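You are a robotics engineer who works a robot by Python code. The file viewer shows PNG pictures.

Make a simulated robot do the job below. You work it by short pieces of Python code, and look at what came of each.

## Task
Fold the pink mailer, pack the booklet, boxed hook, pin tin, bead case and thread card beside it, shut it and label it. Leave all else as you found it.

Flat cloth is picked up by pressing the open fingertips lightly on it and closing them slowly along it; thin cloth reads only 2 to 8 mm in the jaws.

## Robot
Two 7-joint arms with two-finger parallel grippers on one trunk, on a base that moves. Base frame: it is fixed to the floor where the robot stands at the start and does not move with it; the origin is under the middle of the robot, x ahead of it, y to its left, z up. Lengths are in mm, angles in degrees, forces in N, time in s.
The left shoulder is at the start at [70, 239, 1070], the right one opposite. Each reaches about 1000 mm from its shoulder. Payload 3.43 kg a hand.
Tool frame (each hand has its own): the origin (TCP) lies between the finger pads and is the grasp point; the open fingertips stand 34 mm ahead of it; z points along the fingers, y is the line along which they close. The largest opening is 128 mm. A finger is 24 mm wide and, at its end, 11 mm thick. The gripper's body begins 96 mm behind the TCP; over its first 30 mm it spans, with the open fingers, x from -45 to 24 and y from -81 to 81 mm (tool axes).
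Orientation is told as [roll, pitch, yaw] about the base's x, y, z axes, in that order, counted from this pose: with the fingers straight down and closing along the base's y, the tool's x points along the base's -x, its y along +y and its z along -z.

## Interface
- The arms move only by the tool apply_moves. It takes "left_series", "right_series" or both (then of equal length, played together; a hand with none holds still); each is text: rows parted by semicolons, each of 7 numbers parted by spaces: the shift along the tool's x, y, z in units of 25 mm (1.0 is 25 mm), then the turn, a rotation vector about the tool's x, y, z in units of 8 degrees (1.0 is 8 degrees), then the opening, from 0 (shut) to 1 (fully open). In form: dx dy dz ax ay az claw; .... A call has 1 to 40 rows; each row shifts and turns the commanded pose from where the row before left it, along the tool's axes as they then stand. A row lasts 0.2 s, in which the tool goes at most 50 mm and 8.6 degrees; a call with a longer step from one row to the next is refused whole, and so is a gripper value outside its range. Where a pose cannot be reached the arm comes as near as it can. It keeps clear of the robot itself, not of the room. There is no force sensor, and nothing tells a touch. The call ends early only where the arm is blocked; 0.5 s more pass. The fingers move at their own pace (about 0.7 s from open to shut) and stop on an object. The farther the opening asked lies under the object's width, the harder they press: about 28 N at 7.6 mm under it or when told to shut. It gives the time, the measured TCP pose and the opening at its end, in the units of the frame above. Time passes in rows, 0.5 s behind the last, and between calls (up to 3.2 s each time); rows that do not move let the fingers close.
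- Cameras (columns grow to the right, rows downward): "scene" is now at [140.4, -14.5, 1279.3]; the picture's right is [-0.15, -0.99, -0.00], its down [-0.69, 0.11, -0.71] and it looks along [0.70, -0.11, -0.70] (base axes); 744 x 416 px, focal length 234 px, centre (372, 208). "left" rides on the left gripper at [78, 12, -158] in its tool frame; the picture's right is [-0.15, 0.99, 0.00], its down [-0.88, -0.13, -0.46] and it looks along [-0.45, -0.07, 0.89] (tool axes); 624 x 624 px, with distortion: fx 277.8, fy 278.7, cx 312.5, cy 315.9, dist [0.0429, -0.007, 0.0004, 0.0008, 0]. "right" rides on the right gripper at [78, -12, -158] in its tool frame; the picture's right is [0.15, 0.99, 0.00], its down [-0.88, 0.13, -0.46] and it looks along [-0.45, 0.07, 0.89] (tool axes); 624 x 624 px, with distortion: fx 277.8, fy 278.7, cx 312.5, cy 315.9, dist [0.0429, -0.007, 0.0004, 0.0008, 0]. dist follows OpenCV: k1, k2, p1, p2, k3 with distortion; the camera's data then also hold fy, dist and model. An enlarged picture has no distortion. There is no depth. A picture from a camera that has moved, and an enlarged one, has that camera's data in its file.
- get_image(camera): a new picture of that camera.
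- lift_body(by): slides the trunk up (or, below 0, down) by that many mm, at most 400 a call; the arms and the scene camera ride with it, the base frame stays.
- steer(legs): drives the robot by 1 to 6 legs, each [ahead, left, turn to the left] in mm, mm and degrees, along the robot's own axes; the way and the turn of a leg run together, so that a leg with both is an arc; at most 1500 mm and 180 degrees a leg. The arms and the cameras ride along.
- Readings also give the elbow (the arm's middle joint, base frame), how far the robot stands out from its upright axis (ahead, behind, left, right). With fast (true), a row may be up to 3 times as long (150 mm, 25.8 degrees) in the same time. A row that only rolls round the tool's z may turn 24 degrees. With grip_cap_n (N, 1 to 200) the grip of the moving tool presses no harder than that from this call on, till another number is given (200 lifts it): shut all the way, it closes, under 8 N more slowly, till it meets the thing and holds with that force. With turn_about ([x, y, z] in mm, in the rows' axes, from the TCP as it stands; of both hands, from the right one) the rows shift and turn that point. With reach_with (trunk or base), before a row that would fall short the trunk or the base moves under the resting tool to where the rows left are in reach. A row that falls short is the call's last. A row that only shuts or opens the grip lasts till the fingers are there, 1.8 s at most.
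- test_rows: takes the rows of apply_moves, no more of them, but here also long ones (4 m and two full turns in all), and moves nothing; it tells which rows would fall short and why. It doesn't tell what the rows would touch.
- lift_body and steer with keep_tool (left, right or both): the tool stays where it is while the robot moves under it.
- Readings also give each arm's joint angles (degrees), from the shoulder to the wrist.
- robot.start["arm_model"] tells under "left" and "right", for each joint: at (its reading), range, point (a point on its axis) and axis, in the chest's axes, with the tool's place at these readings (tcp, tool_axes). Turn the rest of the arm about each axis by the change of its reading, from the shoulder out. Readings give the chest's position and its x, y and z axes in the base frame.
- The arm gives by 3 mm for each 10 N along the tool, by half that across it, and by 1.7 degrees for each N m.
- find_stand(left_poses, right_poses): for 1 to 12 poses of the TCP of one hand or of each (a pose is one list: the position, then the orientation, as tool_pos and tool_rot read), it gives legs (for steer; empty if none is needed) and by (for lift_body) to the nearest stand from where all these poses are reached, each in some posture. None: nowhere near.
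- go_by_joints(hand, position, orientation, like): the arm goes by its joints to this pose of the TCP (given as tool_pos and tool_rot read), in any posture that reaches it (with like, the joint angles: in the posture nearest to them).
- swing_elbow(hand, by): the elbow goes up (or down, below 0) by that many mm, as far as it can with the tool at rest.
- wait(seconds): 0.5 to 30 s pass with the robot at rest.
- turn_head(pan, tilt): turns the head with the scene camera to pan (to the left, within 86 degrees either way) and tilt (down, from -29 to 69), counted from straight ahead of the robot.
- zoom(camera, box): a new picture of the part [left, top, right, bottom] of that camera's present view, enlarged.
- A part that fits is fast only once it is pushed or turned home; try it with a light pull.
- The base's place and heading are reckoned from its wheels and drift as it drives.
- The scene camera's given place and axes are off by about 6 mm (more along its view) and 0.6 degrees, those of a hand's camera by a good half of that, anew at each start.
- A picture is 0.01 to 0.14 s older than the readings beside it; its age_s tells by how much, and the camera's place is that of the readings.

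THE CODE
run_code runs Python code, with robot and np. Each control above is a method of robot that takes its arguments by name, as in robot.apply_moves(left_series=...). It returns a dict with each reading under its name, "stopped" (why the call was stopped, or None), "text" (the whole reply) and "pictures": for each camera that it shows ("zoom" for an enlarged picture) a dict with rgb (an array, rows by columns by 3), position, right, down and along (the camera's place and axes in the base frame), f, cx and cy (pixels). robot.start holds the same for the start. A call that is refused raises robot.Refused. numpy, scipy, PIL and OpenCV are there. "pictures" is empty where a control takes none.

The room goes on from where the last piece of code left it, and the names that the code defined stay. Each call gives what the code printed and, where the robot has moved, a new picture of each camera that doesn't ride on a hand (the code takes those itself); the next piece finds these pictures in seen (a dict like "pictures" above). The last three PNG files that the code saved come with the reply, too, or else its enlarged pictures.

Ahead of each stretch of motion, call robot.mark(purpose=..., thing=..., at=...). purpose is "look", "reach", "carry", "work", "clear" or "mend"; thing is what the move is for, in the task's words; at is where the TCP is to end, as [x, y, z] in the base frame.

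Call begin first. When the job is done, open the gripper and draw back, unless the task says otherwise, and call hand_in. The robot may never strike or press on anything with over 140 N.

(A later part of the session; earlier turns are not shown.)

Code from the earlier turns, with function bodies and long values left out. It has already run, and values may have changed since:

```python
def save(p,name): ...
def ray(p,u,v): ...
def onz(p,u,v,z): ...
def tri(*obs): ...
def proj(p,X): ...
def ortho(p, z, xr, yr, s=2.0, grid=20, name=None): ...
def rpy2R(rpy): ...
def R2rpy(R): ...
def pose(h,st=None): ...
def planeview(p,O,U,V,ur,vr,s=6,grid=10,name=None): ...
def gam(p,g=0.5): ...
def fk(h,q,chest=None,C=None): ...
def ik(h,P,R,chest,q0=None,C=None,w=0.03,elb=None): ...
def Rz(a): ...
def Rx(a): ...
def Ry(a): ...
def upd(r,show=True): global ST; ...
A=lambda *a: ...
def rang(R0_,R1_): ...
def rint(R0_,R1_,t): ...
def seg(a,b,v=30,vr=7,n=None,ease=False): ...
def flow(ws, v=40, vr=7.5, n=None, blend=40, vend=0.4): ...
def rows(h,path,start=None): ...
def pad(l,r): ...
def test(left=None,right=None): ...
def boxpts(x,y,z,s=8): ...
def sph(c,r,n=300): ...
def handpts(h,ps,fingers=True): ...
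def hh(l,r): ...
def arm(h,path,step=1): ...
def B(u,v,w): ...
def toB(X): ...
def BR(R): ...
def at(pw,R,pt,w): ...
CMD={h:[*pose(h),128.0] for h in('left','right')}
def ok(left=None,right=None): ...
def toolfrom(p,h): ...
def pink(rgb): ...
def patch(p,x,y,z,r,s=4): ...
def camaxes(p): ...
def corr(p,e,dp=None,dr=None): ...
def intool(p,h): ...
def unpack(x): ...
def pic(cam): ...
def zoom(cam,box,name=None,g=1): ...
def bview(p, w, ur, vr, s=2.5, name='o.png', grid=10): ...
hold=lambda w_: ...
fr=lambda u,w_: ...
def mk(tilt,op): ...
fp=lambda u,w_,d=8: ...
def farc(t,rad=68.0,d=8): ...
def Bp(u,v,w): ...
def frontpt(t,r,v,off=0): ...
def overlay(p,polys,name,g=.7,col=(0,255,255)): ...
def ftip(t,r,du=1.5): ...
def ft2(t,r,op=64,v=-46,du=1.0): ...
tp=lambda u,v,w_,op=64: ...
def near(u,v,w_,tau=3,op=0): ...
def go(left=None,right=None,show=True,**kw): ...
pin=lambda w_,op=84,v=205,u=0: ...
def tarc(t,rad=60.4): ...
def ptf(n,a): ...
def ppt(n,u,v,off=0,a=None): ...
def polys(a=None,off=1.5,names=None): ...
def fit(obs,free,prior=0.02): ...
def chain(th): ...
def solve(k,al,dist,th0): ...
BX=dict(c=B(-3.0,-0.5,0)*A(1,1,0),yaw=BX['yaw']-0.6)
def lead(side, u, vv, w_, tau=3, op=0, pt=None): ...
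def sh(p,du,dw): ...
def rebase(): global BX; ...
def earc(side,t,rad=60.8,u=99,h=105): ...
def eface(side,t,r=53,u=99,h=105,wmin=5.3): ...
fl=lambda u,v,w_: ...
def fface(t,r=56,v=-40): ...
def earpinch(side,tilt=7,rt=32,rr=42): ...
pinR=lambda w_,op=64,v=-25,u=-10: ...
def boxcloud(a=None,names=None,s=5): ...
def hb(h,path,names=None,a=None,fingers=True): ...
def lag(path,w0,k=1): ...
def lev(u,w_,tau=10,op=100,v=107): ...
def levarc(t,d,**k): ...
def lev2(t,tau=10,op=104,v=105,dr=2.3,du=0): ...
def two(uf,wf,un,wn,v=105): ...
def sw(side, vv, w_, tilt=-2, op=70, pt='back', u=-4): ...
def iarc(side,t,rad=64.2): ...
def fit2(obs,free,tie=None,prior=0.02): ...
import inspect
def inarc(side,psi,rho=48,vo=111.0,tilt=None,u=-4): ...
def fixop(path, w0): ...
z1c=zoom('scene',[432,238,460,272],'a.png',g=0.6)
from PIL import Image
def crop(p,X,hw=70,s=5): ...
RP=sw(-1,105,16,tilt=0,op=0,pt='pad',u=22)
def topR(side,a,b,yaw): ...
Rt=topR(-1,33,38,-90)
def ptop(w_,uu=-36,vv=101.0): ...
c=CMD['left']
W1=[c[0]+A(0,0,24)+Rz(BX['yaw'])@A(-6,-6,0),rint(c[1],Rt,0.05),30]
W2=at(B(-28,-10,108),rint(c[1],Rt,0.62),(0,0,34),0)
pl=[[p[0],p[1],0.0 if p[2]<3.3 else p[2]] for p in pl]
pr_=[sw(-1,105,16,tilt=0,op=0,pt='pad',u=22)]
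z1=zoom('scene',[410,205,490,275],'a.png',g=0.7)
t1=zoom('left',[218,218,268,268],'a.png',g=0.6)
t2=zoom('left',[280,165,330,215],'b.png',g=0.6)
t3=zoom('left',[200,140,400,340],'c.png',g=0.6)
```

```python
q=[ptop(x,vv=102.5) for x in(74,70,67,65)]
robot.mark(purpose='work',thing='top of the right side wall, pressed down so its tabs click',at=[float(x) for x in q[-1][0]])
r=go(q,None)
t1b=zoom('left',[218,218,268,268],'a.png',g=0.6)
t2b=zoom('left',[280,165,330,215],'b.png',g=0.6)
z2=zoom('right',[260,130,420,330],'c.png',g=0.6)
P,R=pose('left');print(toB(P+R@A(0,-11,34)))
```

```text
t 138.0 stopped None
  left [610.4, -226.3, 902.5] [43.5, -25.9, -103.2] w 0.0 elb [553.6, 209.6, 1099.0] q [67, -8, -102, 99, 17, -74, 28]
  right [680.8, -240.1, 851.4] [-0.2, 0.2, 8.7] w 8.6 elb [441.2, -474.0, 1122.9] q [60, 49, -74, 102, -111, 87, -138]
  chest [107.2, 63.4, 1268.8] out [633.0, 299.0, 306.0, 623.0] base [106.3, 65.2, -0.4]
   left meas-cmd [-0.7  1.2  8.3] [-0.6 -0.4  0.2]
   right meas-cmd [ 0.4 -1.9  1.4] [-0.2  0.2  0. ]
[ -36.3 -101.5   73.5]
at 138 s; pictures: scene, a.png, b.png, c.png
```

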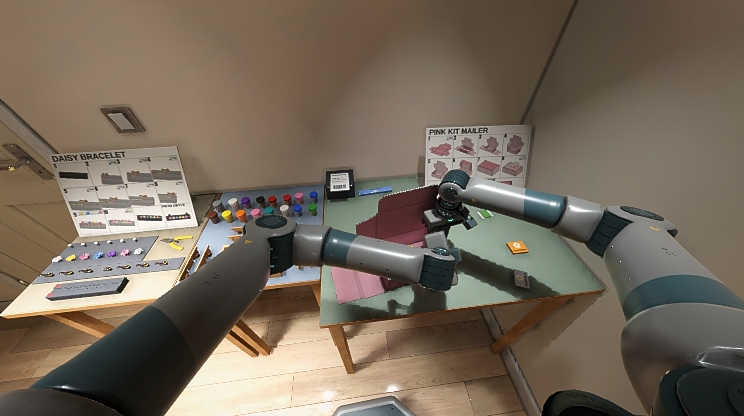

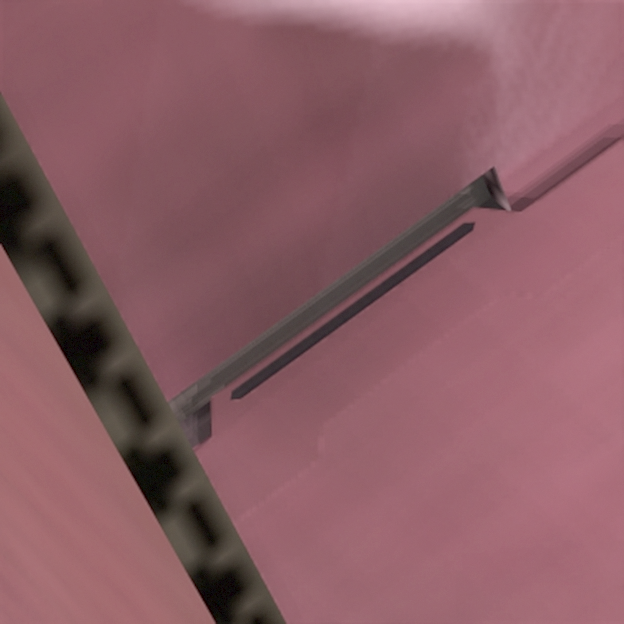

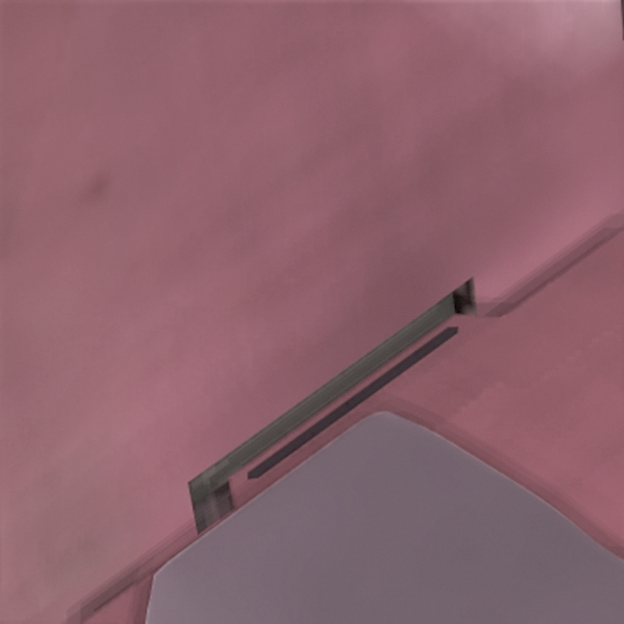

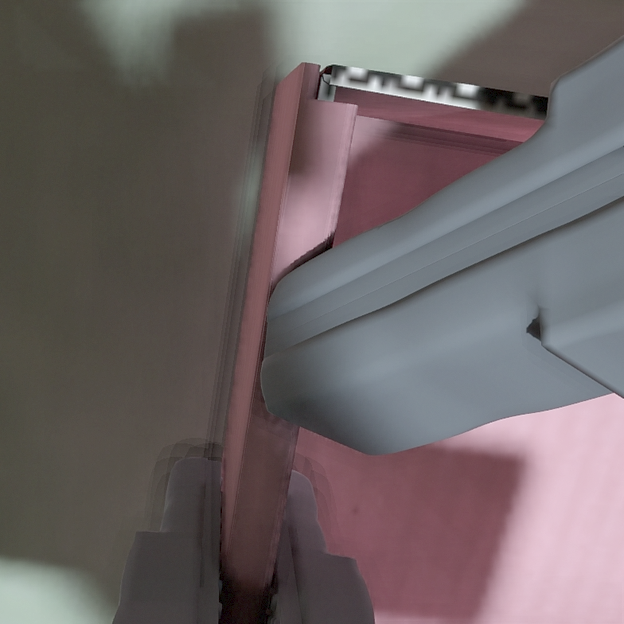

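```python
def rayB(p,uv):
    o=p['position'];d=ray(p,uv) if True else None
    return o,d
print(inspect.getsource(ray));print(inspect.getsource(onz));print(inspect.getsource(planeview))
for p,nm in((t1,'t1'),(t1b,'t1b'),(z1c,'z1c'),(z1,'z1')):
    c=toB(p['position']);d=c-A(-23,-99,3);print(nm,c.round(),'el',np.degrees(np.arctan2(d[2],d[1])).round(1),'mm/px',(np.linalg.norm(d)/p['f']).round(4))
print(toB(onz(t1,(465,162),803)),toB(onz(t1,(139,394),803)),toB(onz(t2,(434,287),803)),toB(onz(t2,(153,487),803)))
print('wall bottom',toB(onz(t1,(485,204),803)),'tab tip',toB(onz(t1,(450,201),803)),toB(onz(t1,(187,384),803)),'ridge',toB(onz(t1,(443,218),803)))
```

```text
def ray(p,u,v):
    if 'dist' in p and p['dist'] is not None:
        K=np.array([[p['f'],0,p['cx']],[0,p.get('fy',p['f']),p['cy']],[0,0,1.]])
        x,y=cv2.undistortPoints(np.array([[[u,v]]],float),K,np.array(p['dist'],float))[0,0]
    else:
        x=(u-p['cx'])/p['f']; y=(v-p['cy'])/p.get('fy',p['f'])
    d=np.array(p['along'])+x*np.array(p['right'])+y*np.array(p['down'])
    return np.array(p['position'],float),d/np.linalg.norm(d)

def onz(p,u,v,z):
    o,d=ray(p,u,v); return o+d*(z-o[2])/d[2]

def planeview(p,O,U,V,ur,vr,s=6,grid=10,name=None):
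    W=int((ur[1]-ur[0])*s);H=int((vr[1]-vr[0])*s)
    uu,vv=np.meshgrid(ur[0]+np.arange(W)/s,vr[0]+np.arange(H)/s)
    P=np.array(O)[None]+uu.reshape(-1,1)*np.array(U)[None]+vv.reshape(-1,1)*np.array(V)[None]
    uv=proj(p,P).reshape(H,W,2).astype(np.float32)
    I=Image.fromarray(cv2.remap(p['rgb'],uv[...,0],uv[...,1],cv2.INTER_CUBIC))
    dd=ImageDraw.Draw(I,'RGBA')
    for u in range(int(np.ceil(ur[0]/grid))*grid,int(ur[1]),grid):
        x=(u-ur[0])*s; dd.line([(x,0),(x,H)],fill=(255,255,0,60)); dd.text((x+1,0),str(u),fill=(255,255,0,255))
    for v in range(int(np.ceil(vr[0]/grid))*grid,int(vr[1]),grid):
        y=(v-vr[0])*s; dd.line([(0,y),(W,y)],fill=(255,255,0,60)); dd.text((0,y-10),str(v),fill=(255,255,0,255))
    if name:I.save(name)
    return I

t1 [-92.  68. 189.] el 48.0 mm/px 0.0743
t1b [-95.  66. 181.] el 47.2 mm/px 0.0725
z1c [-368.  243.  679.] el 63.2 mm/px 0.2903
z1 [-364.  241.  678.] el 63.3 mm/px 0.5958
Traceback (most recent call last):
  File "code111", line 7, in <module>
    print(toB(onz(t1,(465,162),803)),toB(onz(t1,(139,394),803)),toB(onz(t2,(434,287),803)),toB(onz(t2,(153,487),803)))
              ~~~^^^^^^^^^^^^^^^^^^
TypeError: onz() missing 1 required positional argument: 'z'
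at 138 s; pictures: none, as the robot has not moved
```

```python
f3=lambda p,uv,z=803: toB(onz(p,uv[0],uv[1],z)).round(1)
print('slot',f3(t1,(465,162)),f3(t1,(139,394)),f3(t2,(434,287)),f3(t2,(153,487)))
print('wall bottom',f3(t1,(485,204)),f3(t1,(620,110)),'tab tip',f3(t1,(450,201)),f3(t1,(187,384)),'ridge',f3(t1,(443,218)),f3(t1,(207,386)))
print('b slot',f3(t1b,(494,168)),'wall bottom',f3(t1b,(514,210)),'tip',f3(t1b,(478,207)),'ridge',f3(t1b,(473,225)))
P,R=pose('right');print('right pads',toB(P+R@A(0,4.4,34)),toB(P+R@A(0,-4.4,34)))
t4=zoom('left',[245,290,295,340],'a.png',g=0.6)
t5=zoom('left',[350,190,410,250],'b.png',g=0.6)
c=proj(z1c,B(-25,-101,5))[0];print(c)
im=Image.fromarray(z1c['rgb']).crop((270,240,350,320)).resize((800,800),Image.BICUBIC);Image.fromarray(((np.array(im)/255)**0.6*255).astype(np.uint8)).save('c.png')
```

```text
slot [ -18.5 -102.7    3. ] [ -47.1 -102.6    3. ] [  53.8 -102.8    3. ] [  25.2 -102.7    3. ]
wall bottom [ -18.2 -106.9    3. ] [  -5.7 -107.1    3. ] tab tip [ -20.6 -104.8    3. ] [ -43.8 -104.4    3. ] ridge [ -21.6 -105.7    3. ] [ -42.6 -105.6    3. ]
b slot [ -20.4 -104.2    3. ] wall bottom [ -20.1 -108.4    3. ] tip [ -22.6 -106.3    3. ] ridge [ -23.4 -107.3    3. ]
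right pads [  22.  -102.7   17.4] [  22.  -111.5   17.4]
[304.7 279.5]
at 138 s; pictures: a.png, b.png, c.png
```

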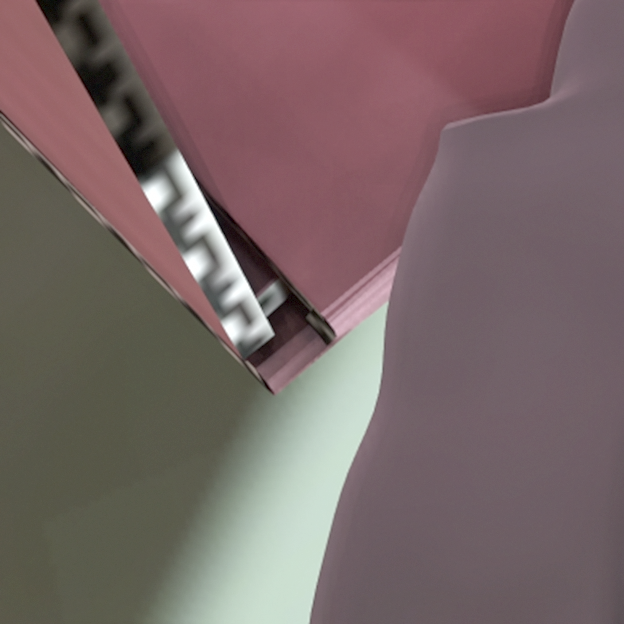

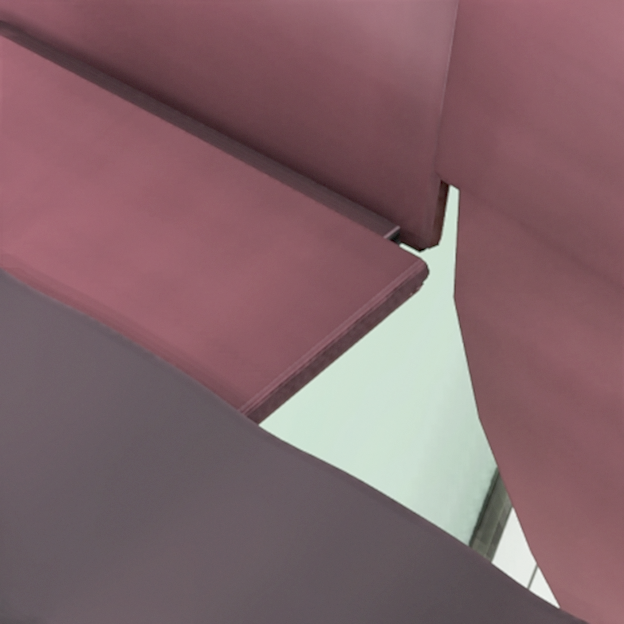

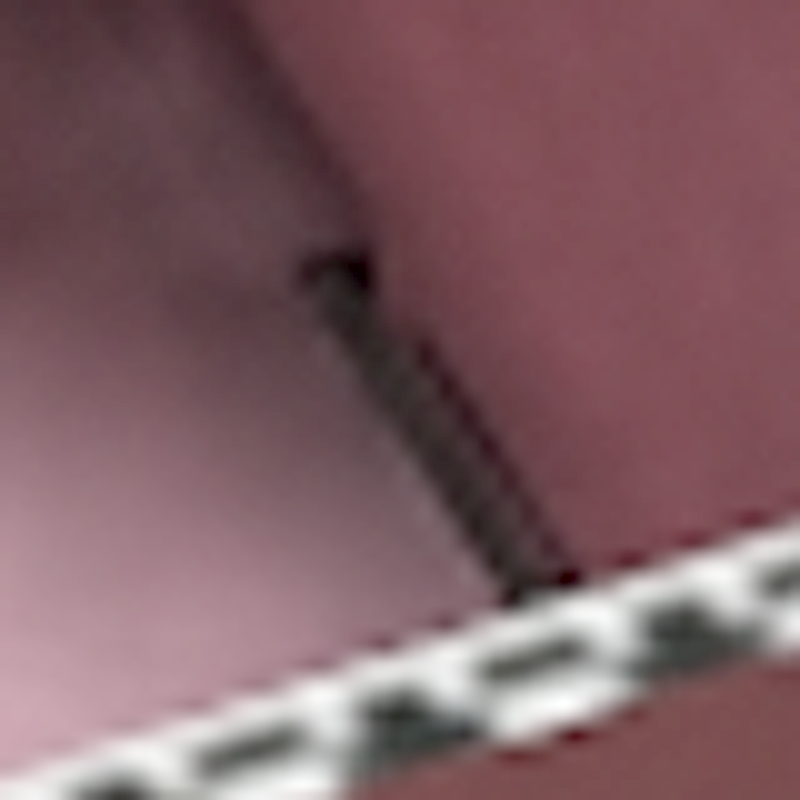

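```python
q=[ptop(x,vv=103) for x in(64,62,61)]
r=go(q,[CMD['right']]*3,grip_cap_n=5)
t1c=zoom('left',[218,218,268,268],'a.png',g=0.6)
t2c=zoom('left',[280,165,330,215],'b.png',g=0.6)
z2=zoom('right',[260,130,420,330],'c.png',g=0.6)
P,R=pose('left');print(toB(P+R@A(0,-11,34)))
```

```text
t 138.8 stopped None
  left [610.1, -227.1, 901.1] [43.8, -26.2, -103.4] w 0.0 elb [556.2, 209.7, 1096.2] q [67, -8, -102, 98, 16, -74, 28]
  right [680.8, -240.2, 851.4] [0.0, 0.2, 8.8] w 8.6 elb [442.2, -478.8, 1121.6] q [60, 49, -74, 101, -111, 86, -139]
  chest [106.3, 63.2, 1268.6] out [633.0, 299.0, 306.0, 623.0] base [106.3, 65.2, -0.4]
   left meas-cmd [-1.   0.9 10.9] [-0.9 -0.5  0.1]
   right meas-cmd [ 0.4 -2.   1.4] [-0.   0.2  0.1]
[ -36.7 -102.5   72.3]
at 139 s; pictures: scene, a.png, b.png, c.png
```

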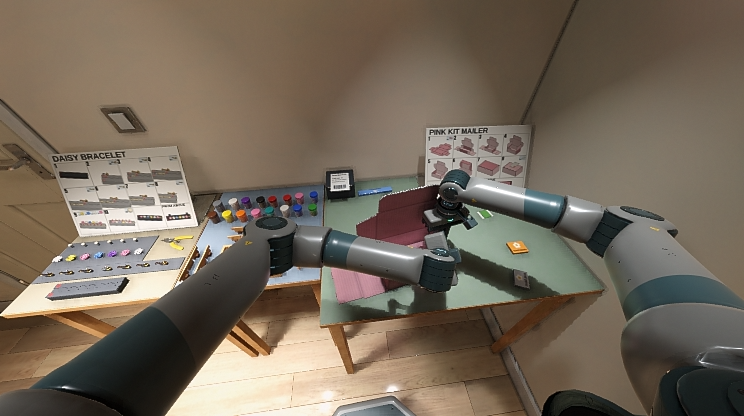

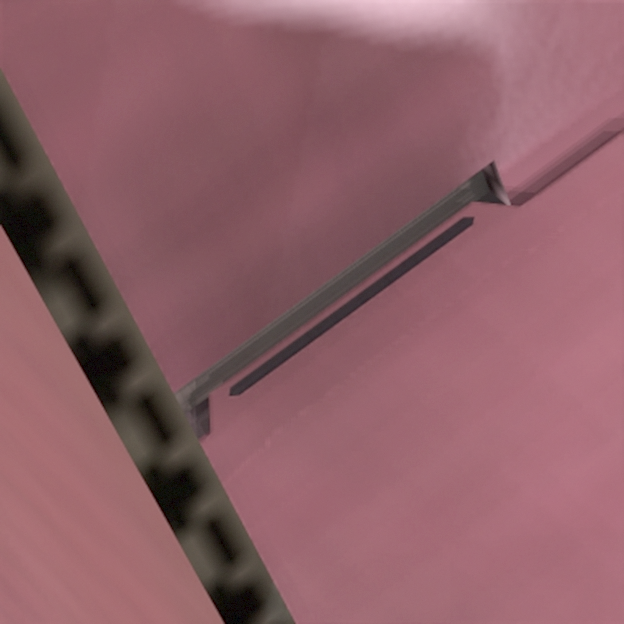

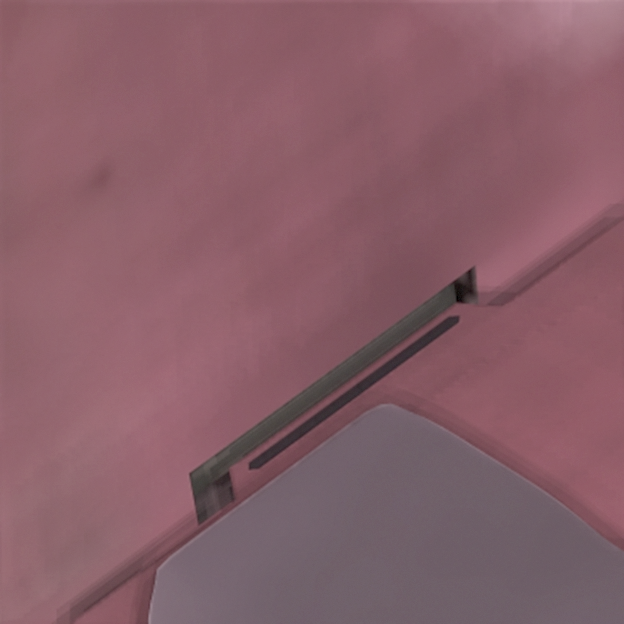

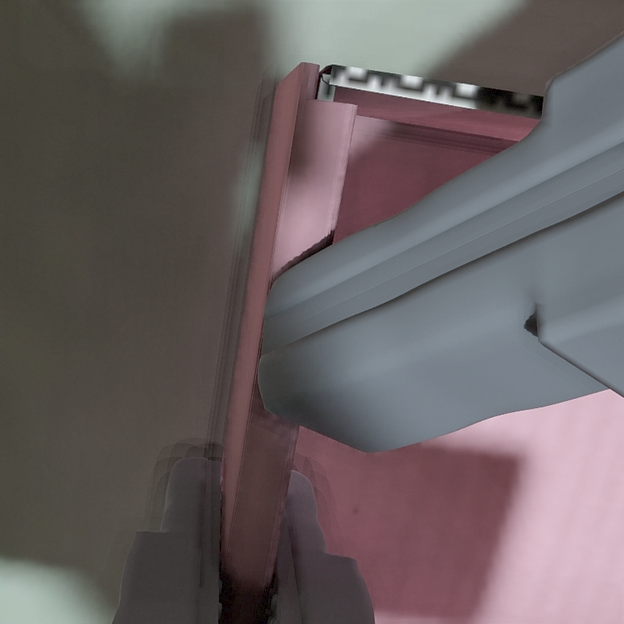

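```python
t3c=zoom('left',[200,140,400,340],'c.png',g=0.6)
def crop2(p,c,hw,s):
    return np.array(Image.fromarray(p['rgb']).transform((2*hw*s,2*hw*s),Image.AFFINE,(1/s,0,c[0]-hw,0,1/s,c[1]-hw),Image.BICUBIC))
rows_=[np.hstack([crop(p,B(70,-106,72),40,6),crop(p,B(-66,-106,72),40,6)]) for p in(t3,t3c)]
Image.fromarray(((np.vstack(rows_)/255)**0.6*255).astype(np.uint8)).save('a.png')
pr=pic('right');print(proj(pr,B(36,101,3)),proj(pr,B(-36,101,3)))
ps=pic('scene');print(proj(ps,B(-36,255,3)))
zt=zoom('scene',[322,262,362,308],'b.png',g=0.8)
```

```text
[[557.9 335.6]] [[613.5 249.8]]
[[336.  296.9]]
at 139 s; pictures: c.png, a.png, b.png
```

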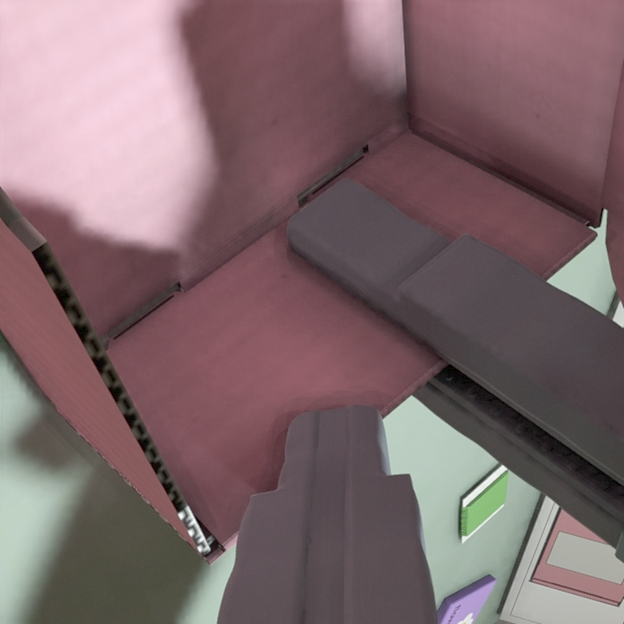

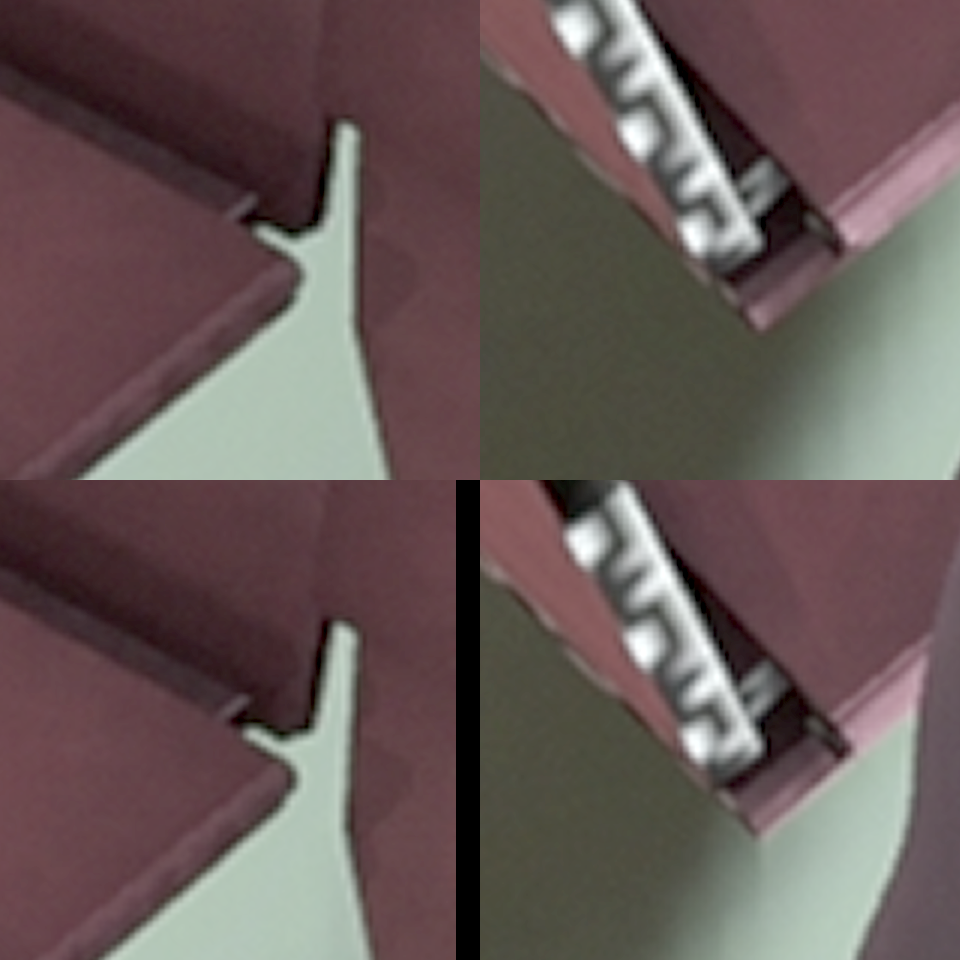

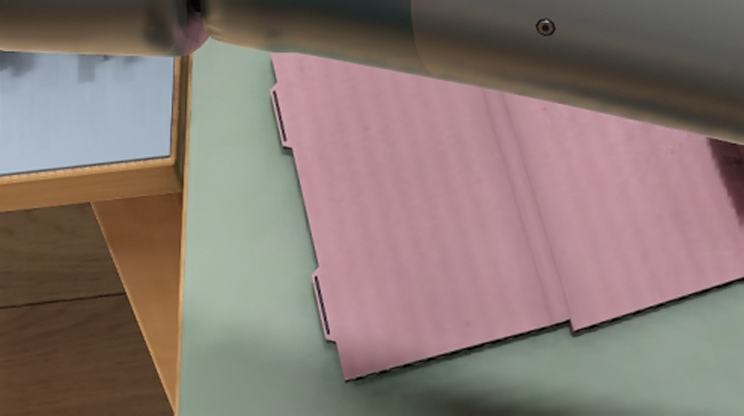

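```python
c=CMD['right'];piv=c[0]+c[1]@A(0,0,-10)
Rn=BR(Rx(-1.8));qr=[at(piv+Rz(BX['yaw'])@A(0,-1,0),Rn,(0,0,-10),0)]
print(toB(qr[0][0]+Rn@A(0,0,34)),toB(c[0]+c[1]@A(0,0,34)))
robot.mark(purpose='work',thing='right inner wall, pressed out against the ears',at=[float(x) for x in qr[0][0]])
r=go(None,qr*2,grip_cap_n=30)
t1d=zoom('left',[218,218,268,268],'a.png',g=0.6)
t2d=zoom('left',[280,165,330,215],'b.png',g=0.6)
z2=zoom('right',[260,130,420,330],'c.png',g=0.6)
```

```text
[  22.  -107.4   16. ] [  22. -105.   16.]
t 139.7 stopped None
  left [610.0, -226.8, 900.9] [44.0, -26.2, -103.4] w 0.0 elb [552.9, 206.3, 1092.8] q [67, -8, -103, 98, 16, -74, 28]
  right [680.7, -240.3, 851.3] [-0.7, 0.3, 8.6] w 8.8 elb [439.2, -478.7, 1124.1] q [60, 49, -75, 101, -111, 87, -138]
  chest [106.7, 64.0, 1269.0] out [633.0, 299.0, 307.0, 621.0] base [106.3, 65.3, -0.4]
   left meas-cmd [-1.1  1.2 10.7] [-1.  -0.7  0.2]
   right meas-cmd [ 0.1 -0.8  1.3] [ 1.   0.5 -0.1]
at 140 s; pictures: scene, a.png, b.png, c.png
```

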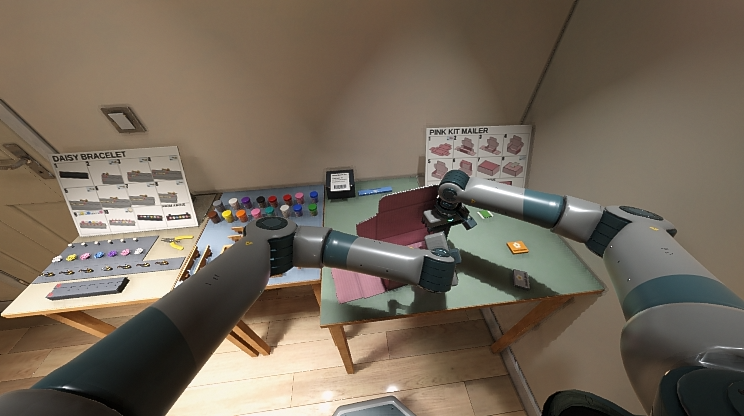

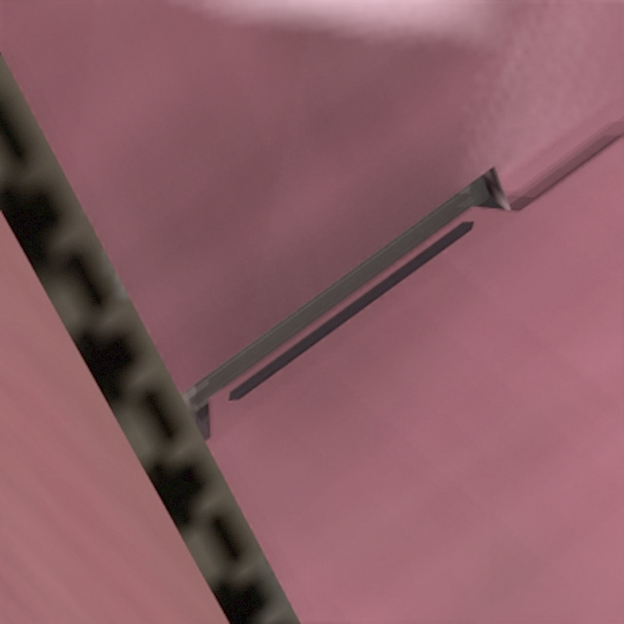

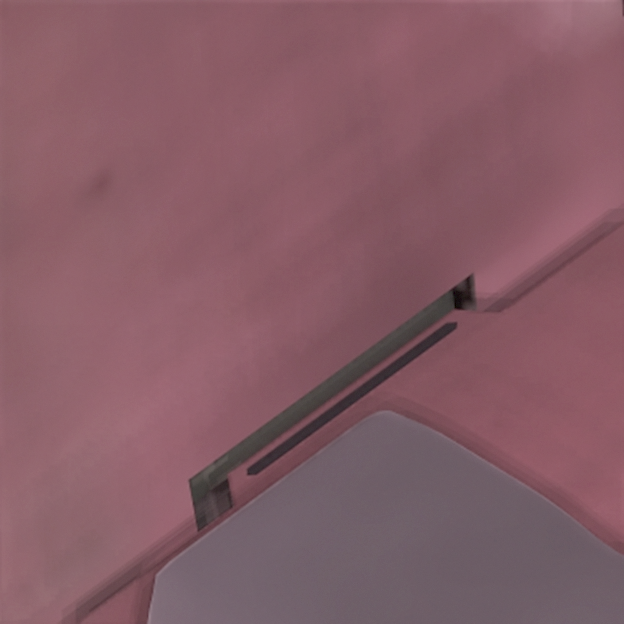

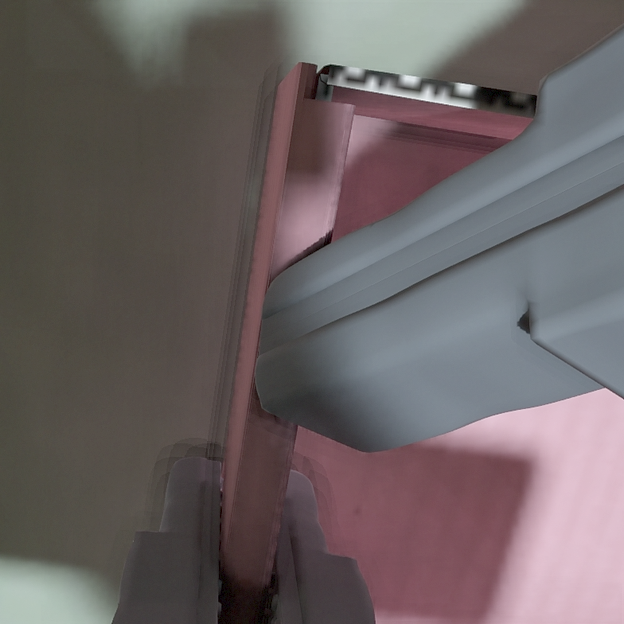

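```python
a=sw(-1,106,17,tilt=0,op=0,pt='pad',u=22);a[2]=20.0
robot.mark(purpose='work',thing='tabs of the right side wall',at=[float(x) for x in a[0]])
r=go(None,[a,a])
t1e=zoom('left',[218,218,268,268],'a.png',g=0.6)
t2e=zoom('left',[280,165,330,215],'b.png',g=0.6)
z2=zoom('right',[260,130,420,330],'c.png',g=0.6)
P,R=pose('left');print(toB(P+R@A(0,-11,34)))
```

```text
t 140.5 stopped None
  left [610.2, -227.5, 900.5] [44.2, -26.4, -103.5] w 0.0 elb [552.9, 206.3, 1092.8] q [67, -8, -103, 98, 16, -73, 28]
  right [680.0, -241.7, 851.7] [0.0, 0.1, 8.6] w 20.0 elb [440.7, -476.9, 1123.9] q [60, 49, -74, 101, -111, 86, -138]
  chest [106.6, 63.2, 1268.9] out [633.0, 299.0, 307.0, 623.0] base [106.3, 65.1, -0.4]
   left meas-cmd [-0.9  0.5 10.3] [-1.2 -0.8  0.2]
   right meas-cmd [-0.5 -2.6  0.7] [-0.   0.1 -0.1]
[ -36.5 -103.1   71.8]
at 141 s; pictures: scene, a.png, b.png, c.png
```

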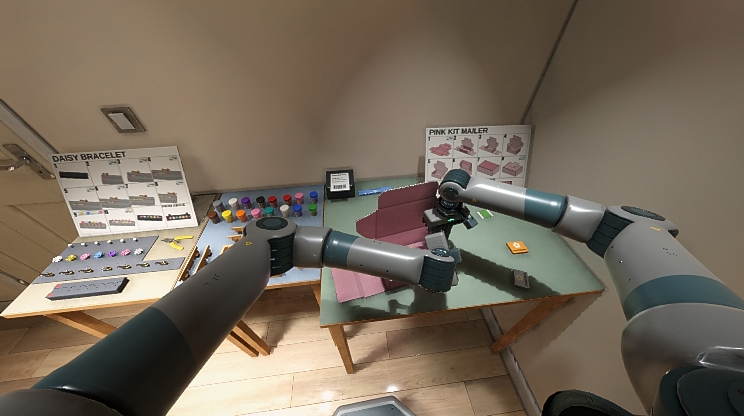

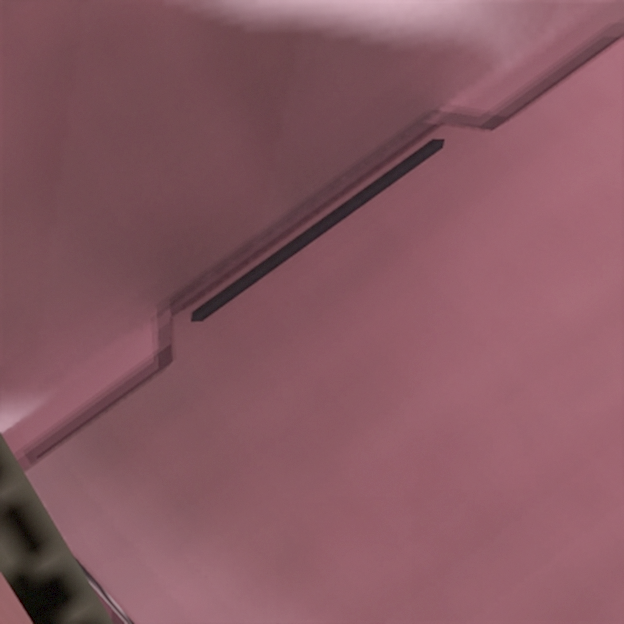

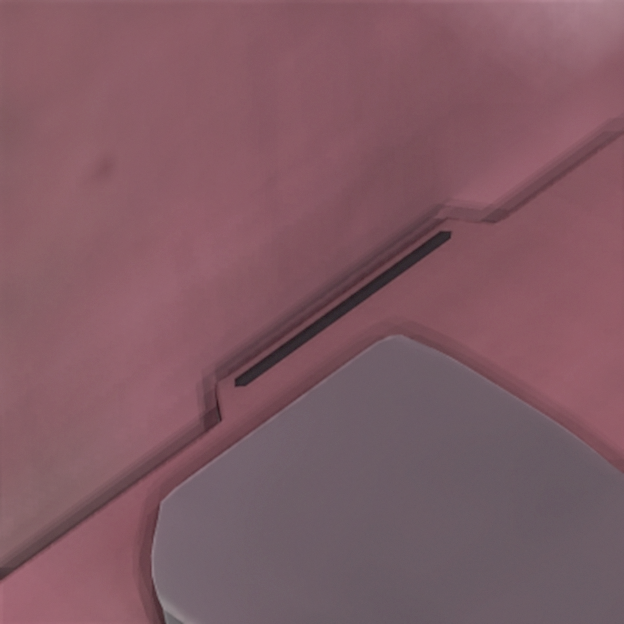

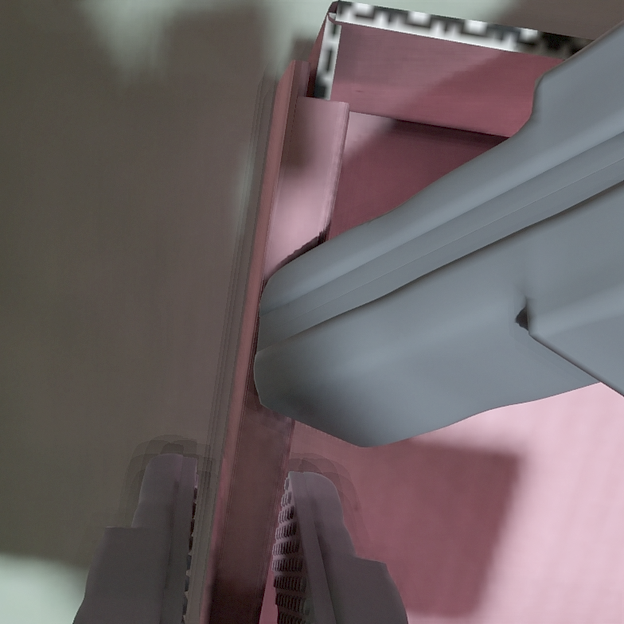

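```python
pl_=pic('left');pr=pic('right')
c=proj(pl_,B(-68,-107,73))[0];e1=zoom('left',[c[0]-20,c[1]-20,c[0]+20,c[1]+20],'a.png',g=0.6)
c=proj(pr,B(-68,-107,73))[0];e2=zoom('right',[c[0]-25,c[1]-25,c[0]+25,c[1]+25],'b.png',g=0.6)
c=proj(pl_,B(68,-107,73))[0];e3=zoom('left',[c[0]-20,c[1]-20,c[0]+20,c[1]+20],'c.png',g=0.6)
```

```text
at 141 s; pictures: a.png, b.png, c.png
```

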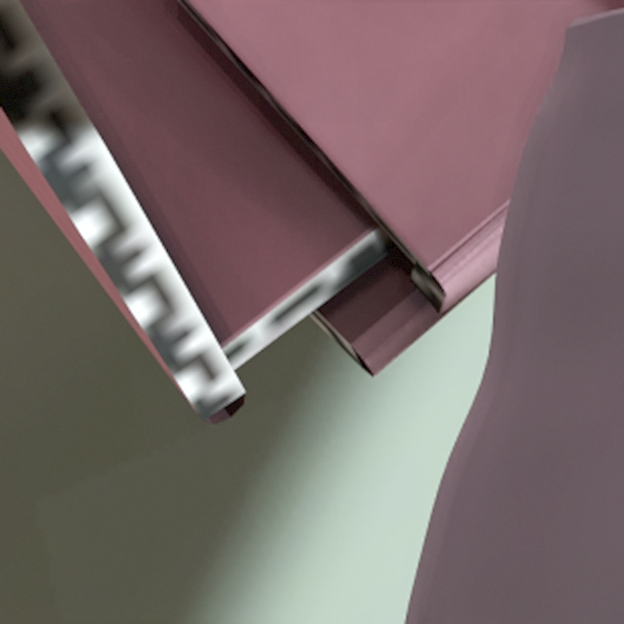

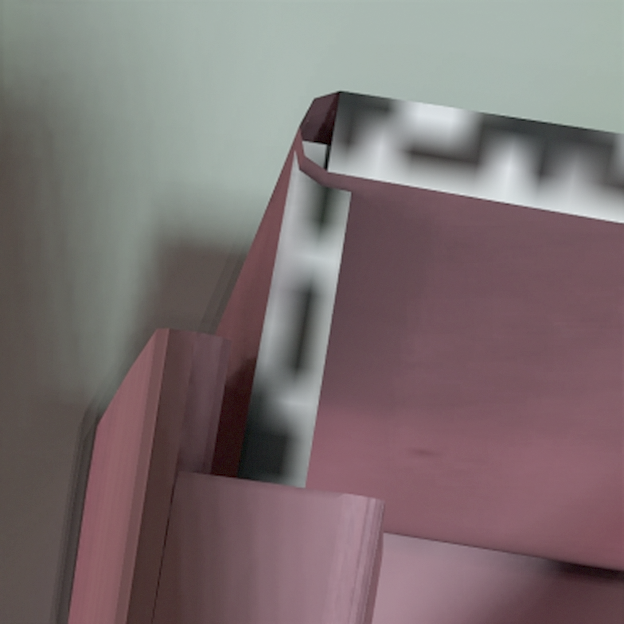

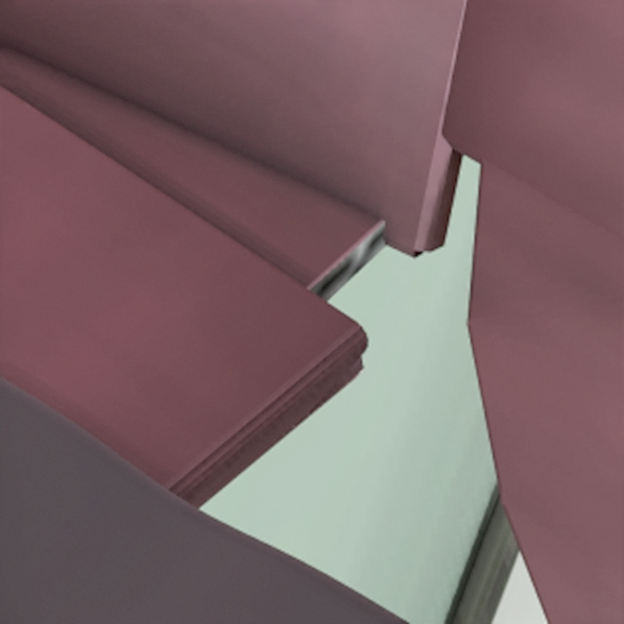

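```python
c=CMD['right']
q=[[c[0]+Rz(BX['yaw'])@A(0,-d,0),c[1],c[2]] for d in(1.2,2.2,2.8,3.3,3.8,4.2,4.6,4.6)]
robot.mark(purpose='work',thing='right inner wall, pushed out until its tabs drop',at=[float(x) for x in q[-1][0]])
r=go(None,q)
t1f=zoom('left',[218,218,268,268],'a.png',g=0.6)
t2f=zoom('left',[280,165,330,215],'b.png',g=0.6)
z2=zoom('right',[260,110,420,330],'c.png',g=0.6)
P,R=pose('left');print(toB(P+R@A(0,-11,34)))
```

```text
t 142.3 stopped None
  left [610.2, -227.4, 900.1] [44.0, -26.4, -103.5] w 0.0 elb [552.9, 206.3, 1092.8] q [66, -8, -103, 98, 16, -73, 28]
  right [681.0, -245.4, 851.5] [0.1, 0.0, 8.6] w 20.3 elb [437.1, -482.5, 1124.3] q [60, 49, -74, 101, -110, 86, -139]
  chest [106.7, 63.2, 1268.9] out [634.0, 299.0, 306.0, 626.0] base [106.3, 65.2, -0.4]
   left meas-cmd [-0.9  0.6  9.9] [-1.2 -0.7  0.1]
   right meas-cmd [-0.2 -1.7  0.5] [ 0.1  0.  -0.1]
[ -36.6 -102.9   71.3]
at 142 s; pictures: scene, a.png, b.png, c.png
```

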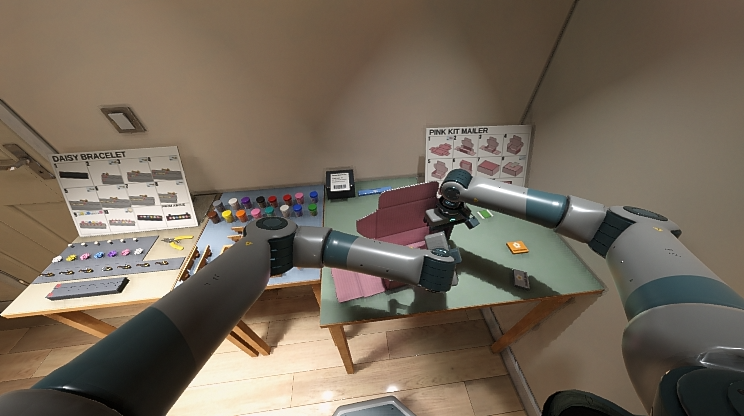

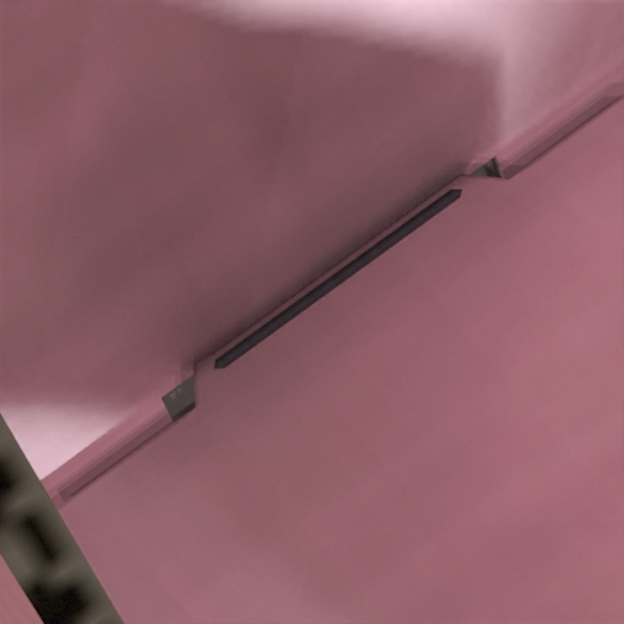

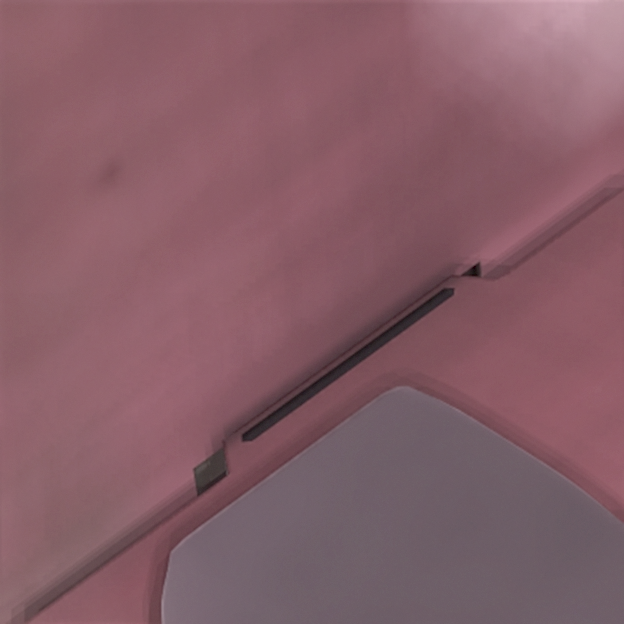

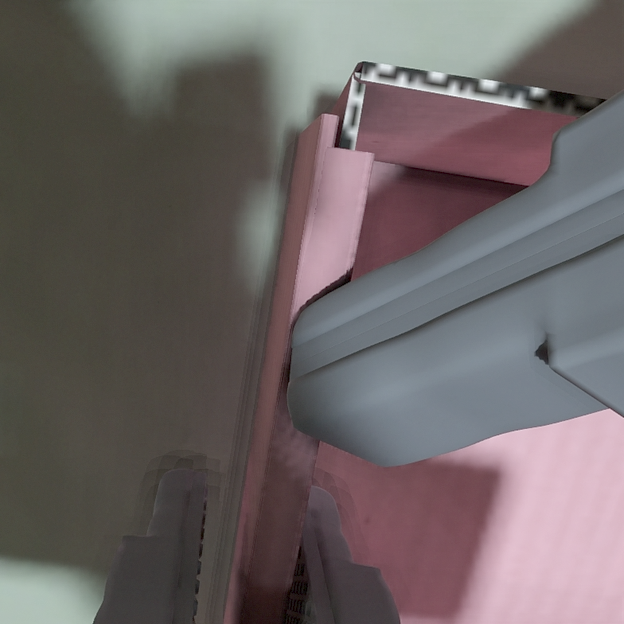

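```python
c=CMD['right']
q=[[c[0]+Rz(BX['yaw'])@A(0,-d,0),c[1],c[2]] for d in(0.5,0.9,1.3,1.6,1.6)]
r=go(None,q)
t1g=zoom('left',[218,218,268,268],'a.png',g=0.6)
t2g=zoom('left',[280,165,330,215],'b.png',g=0.6)
z2=zoom('right',[260,110,420,330],'c.png',g=0.6)
P,R=pose('left');print(toB(P+R@A(0,-11,34)))
```

```text
t 143.6 stopped None
  left [610.3, -227.6, 900.1] [44.0, -26.4, -103.6] w 0.0 elb [552.9, 206.3, 1092.8] q [66, -8, -103, 98, 16, -73, 28]
  right [681.1, -245.4, 851.3] [0.2, 0.0, 8.6] w 20.2 elb [438.4, -485.4, 1127.0] q [60, 49, -74, 101, -110, 86, -139]
  chest [106.8, 63.3, 1268.9] out [634.0, 299.0, 307.0, 626.0] base [106.3, 65.2, -0.4]
   left meas-cmd [-0.8  0.4  9.9] [-1.2 -0.7 -0. ]
   right meas-cmd [-0.3 -0.1  0.3] [ 0.2  0.  -0.1]
[ -36.5 -103.2   71.3]
at 144 s; pictures: scene, a.png, b.png, c.png
```

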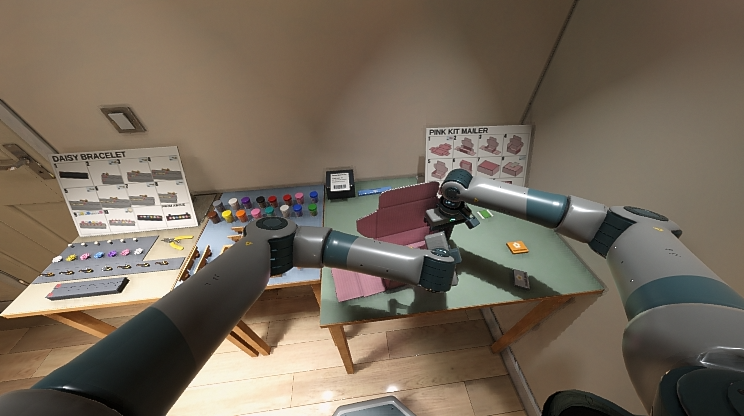

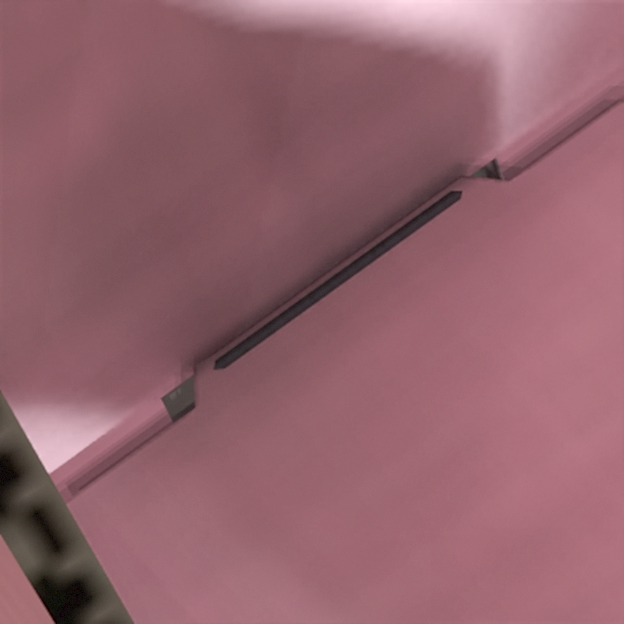

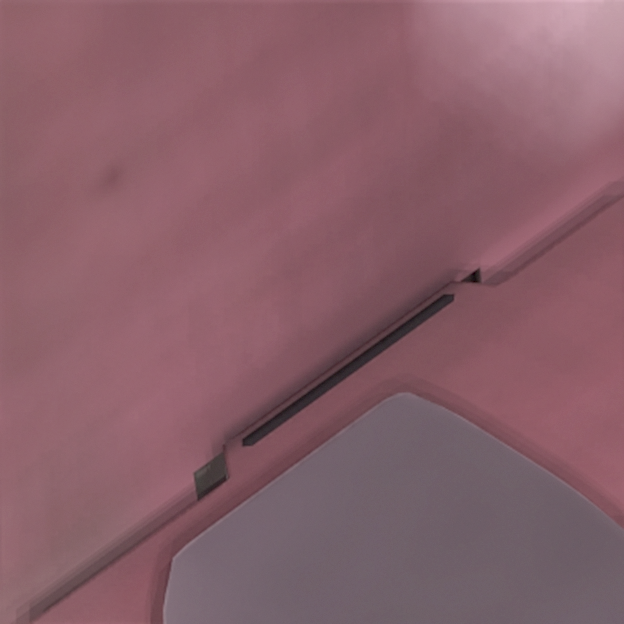

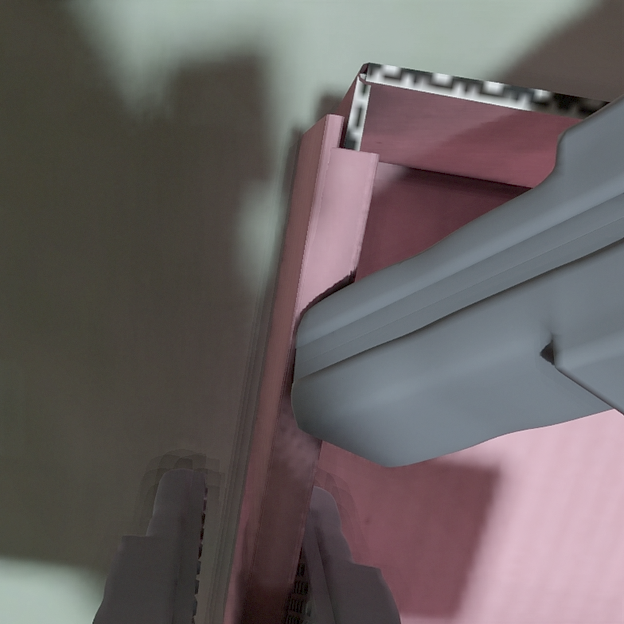

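```python
pl_=pic('left');pr=pic('right')
c=proj(pl_,B(-68,-107,73))[0];e1b=zoom('left',[c[0]-20,c[1]-20,c[0]+20,c[1]+20],'a.png',g=0.6)
c=proj(pr,B(-68,-107,73))[0];e2b=zoom('right',[c[0]-25,c[1]-25,c[0]+25,c[1]+25],'b.png',g=0.6)
c=proj(pl_,B(68,-107,73))[0];e3b=zoom('left',[c[0]-20,c[1]-20,c[0]+20,c[1]+20],'c.png',g=0.6)
P,R=pose('right');print('right pads',toB(P+R@A(0,10.1,34)),toB(P+R@A(0,-10.1,34)))
print('slot',f3(t1g,(497,158)),'wall bottom',f3(t1g,(505,180)),'ridge',f3(t1g,(460,193)),'finger tip corner',f3(t2g,(405,393),817.5))
print('pinched: finger tip corner',f3(t2c,(385,404),817.5),'slot',f3(t1c,(494,162)))
```

```text
right pads [  21.7 -102.1   17.3] [  21.6 -122.3   17.3]
slot [ -18.3 -104.8    3. ] wall bottom [ -18.4 -106.9    3. ] ridge [ -21.8 -105.4    3. ] finger tip corner [ 34.1 -96.4  17.5]
pinched: finger tip corner [ 32.  -94.7  17.5] slot [ -19.  -103.6    3. ]
at 144 s; pictures: a.png, b.png, c.png
```

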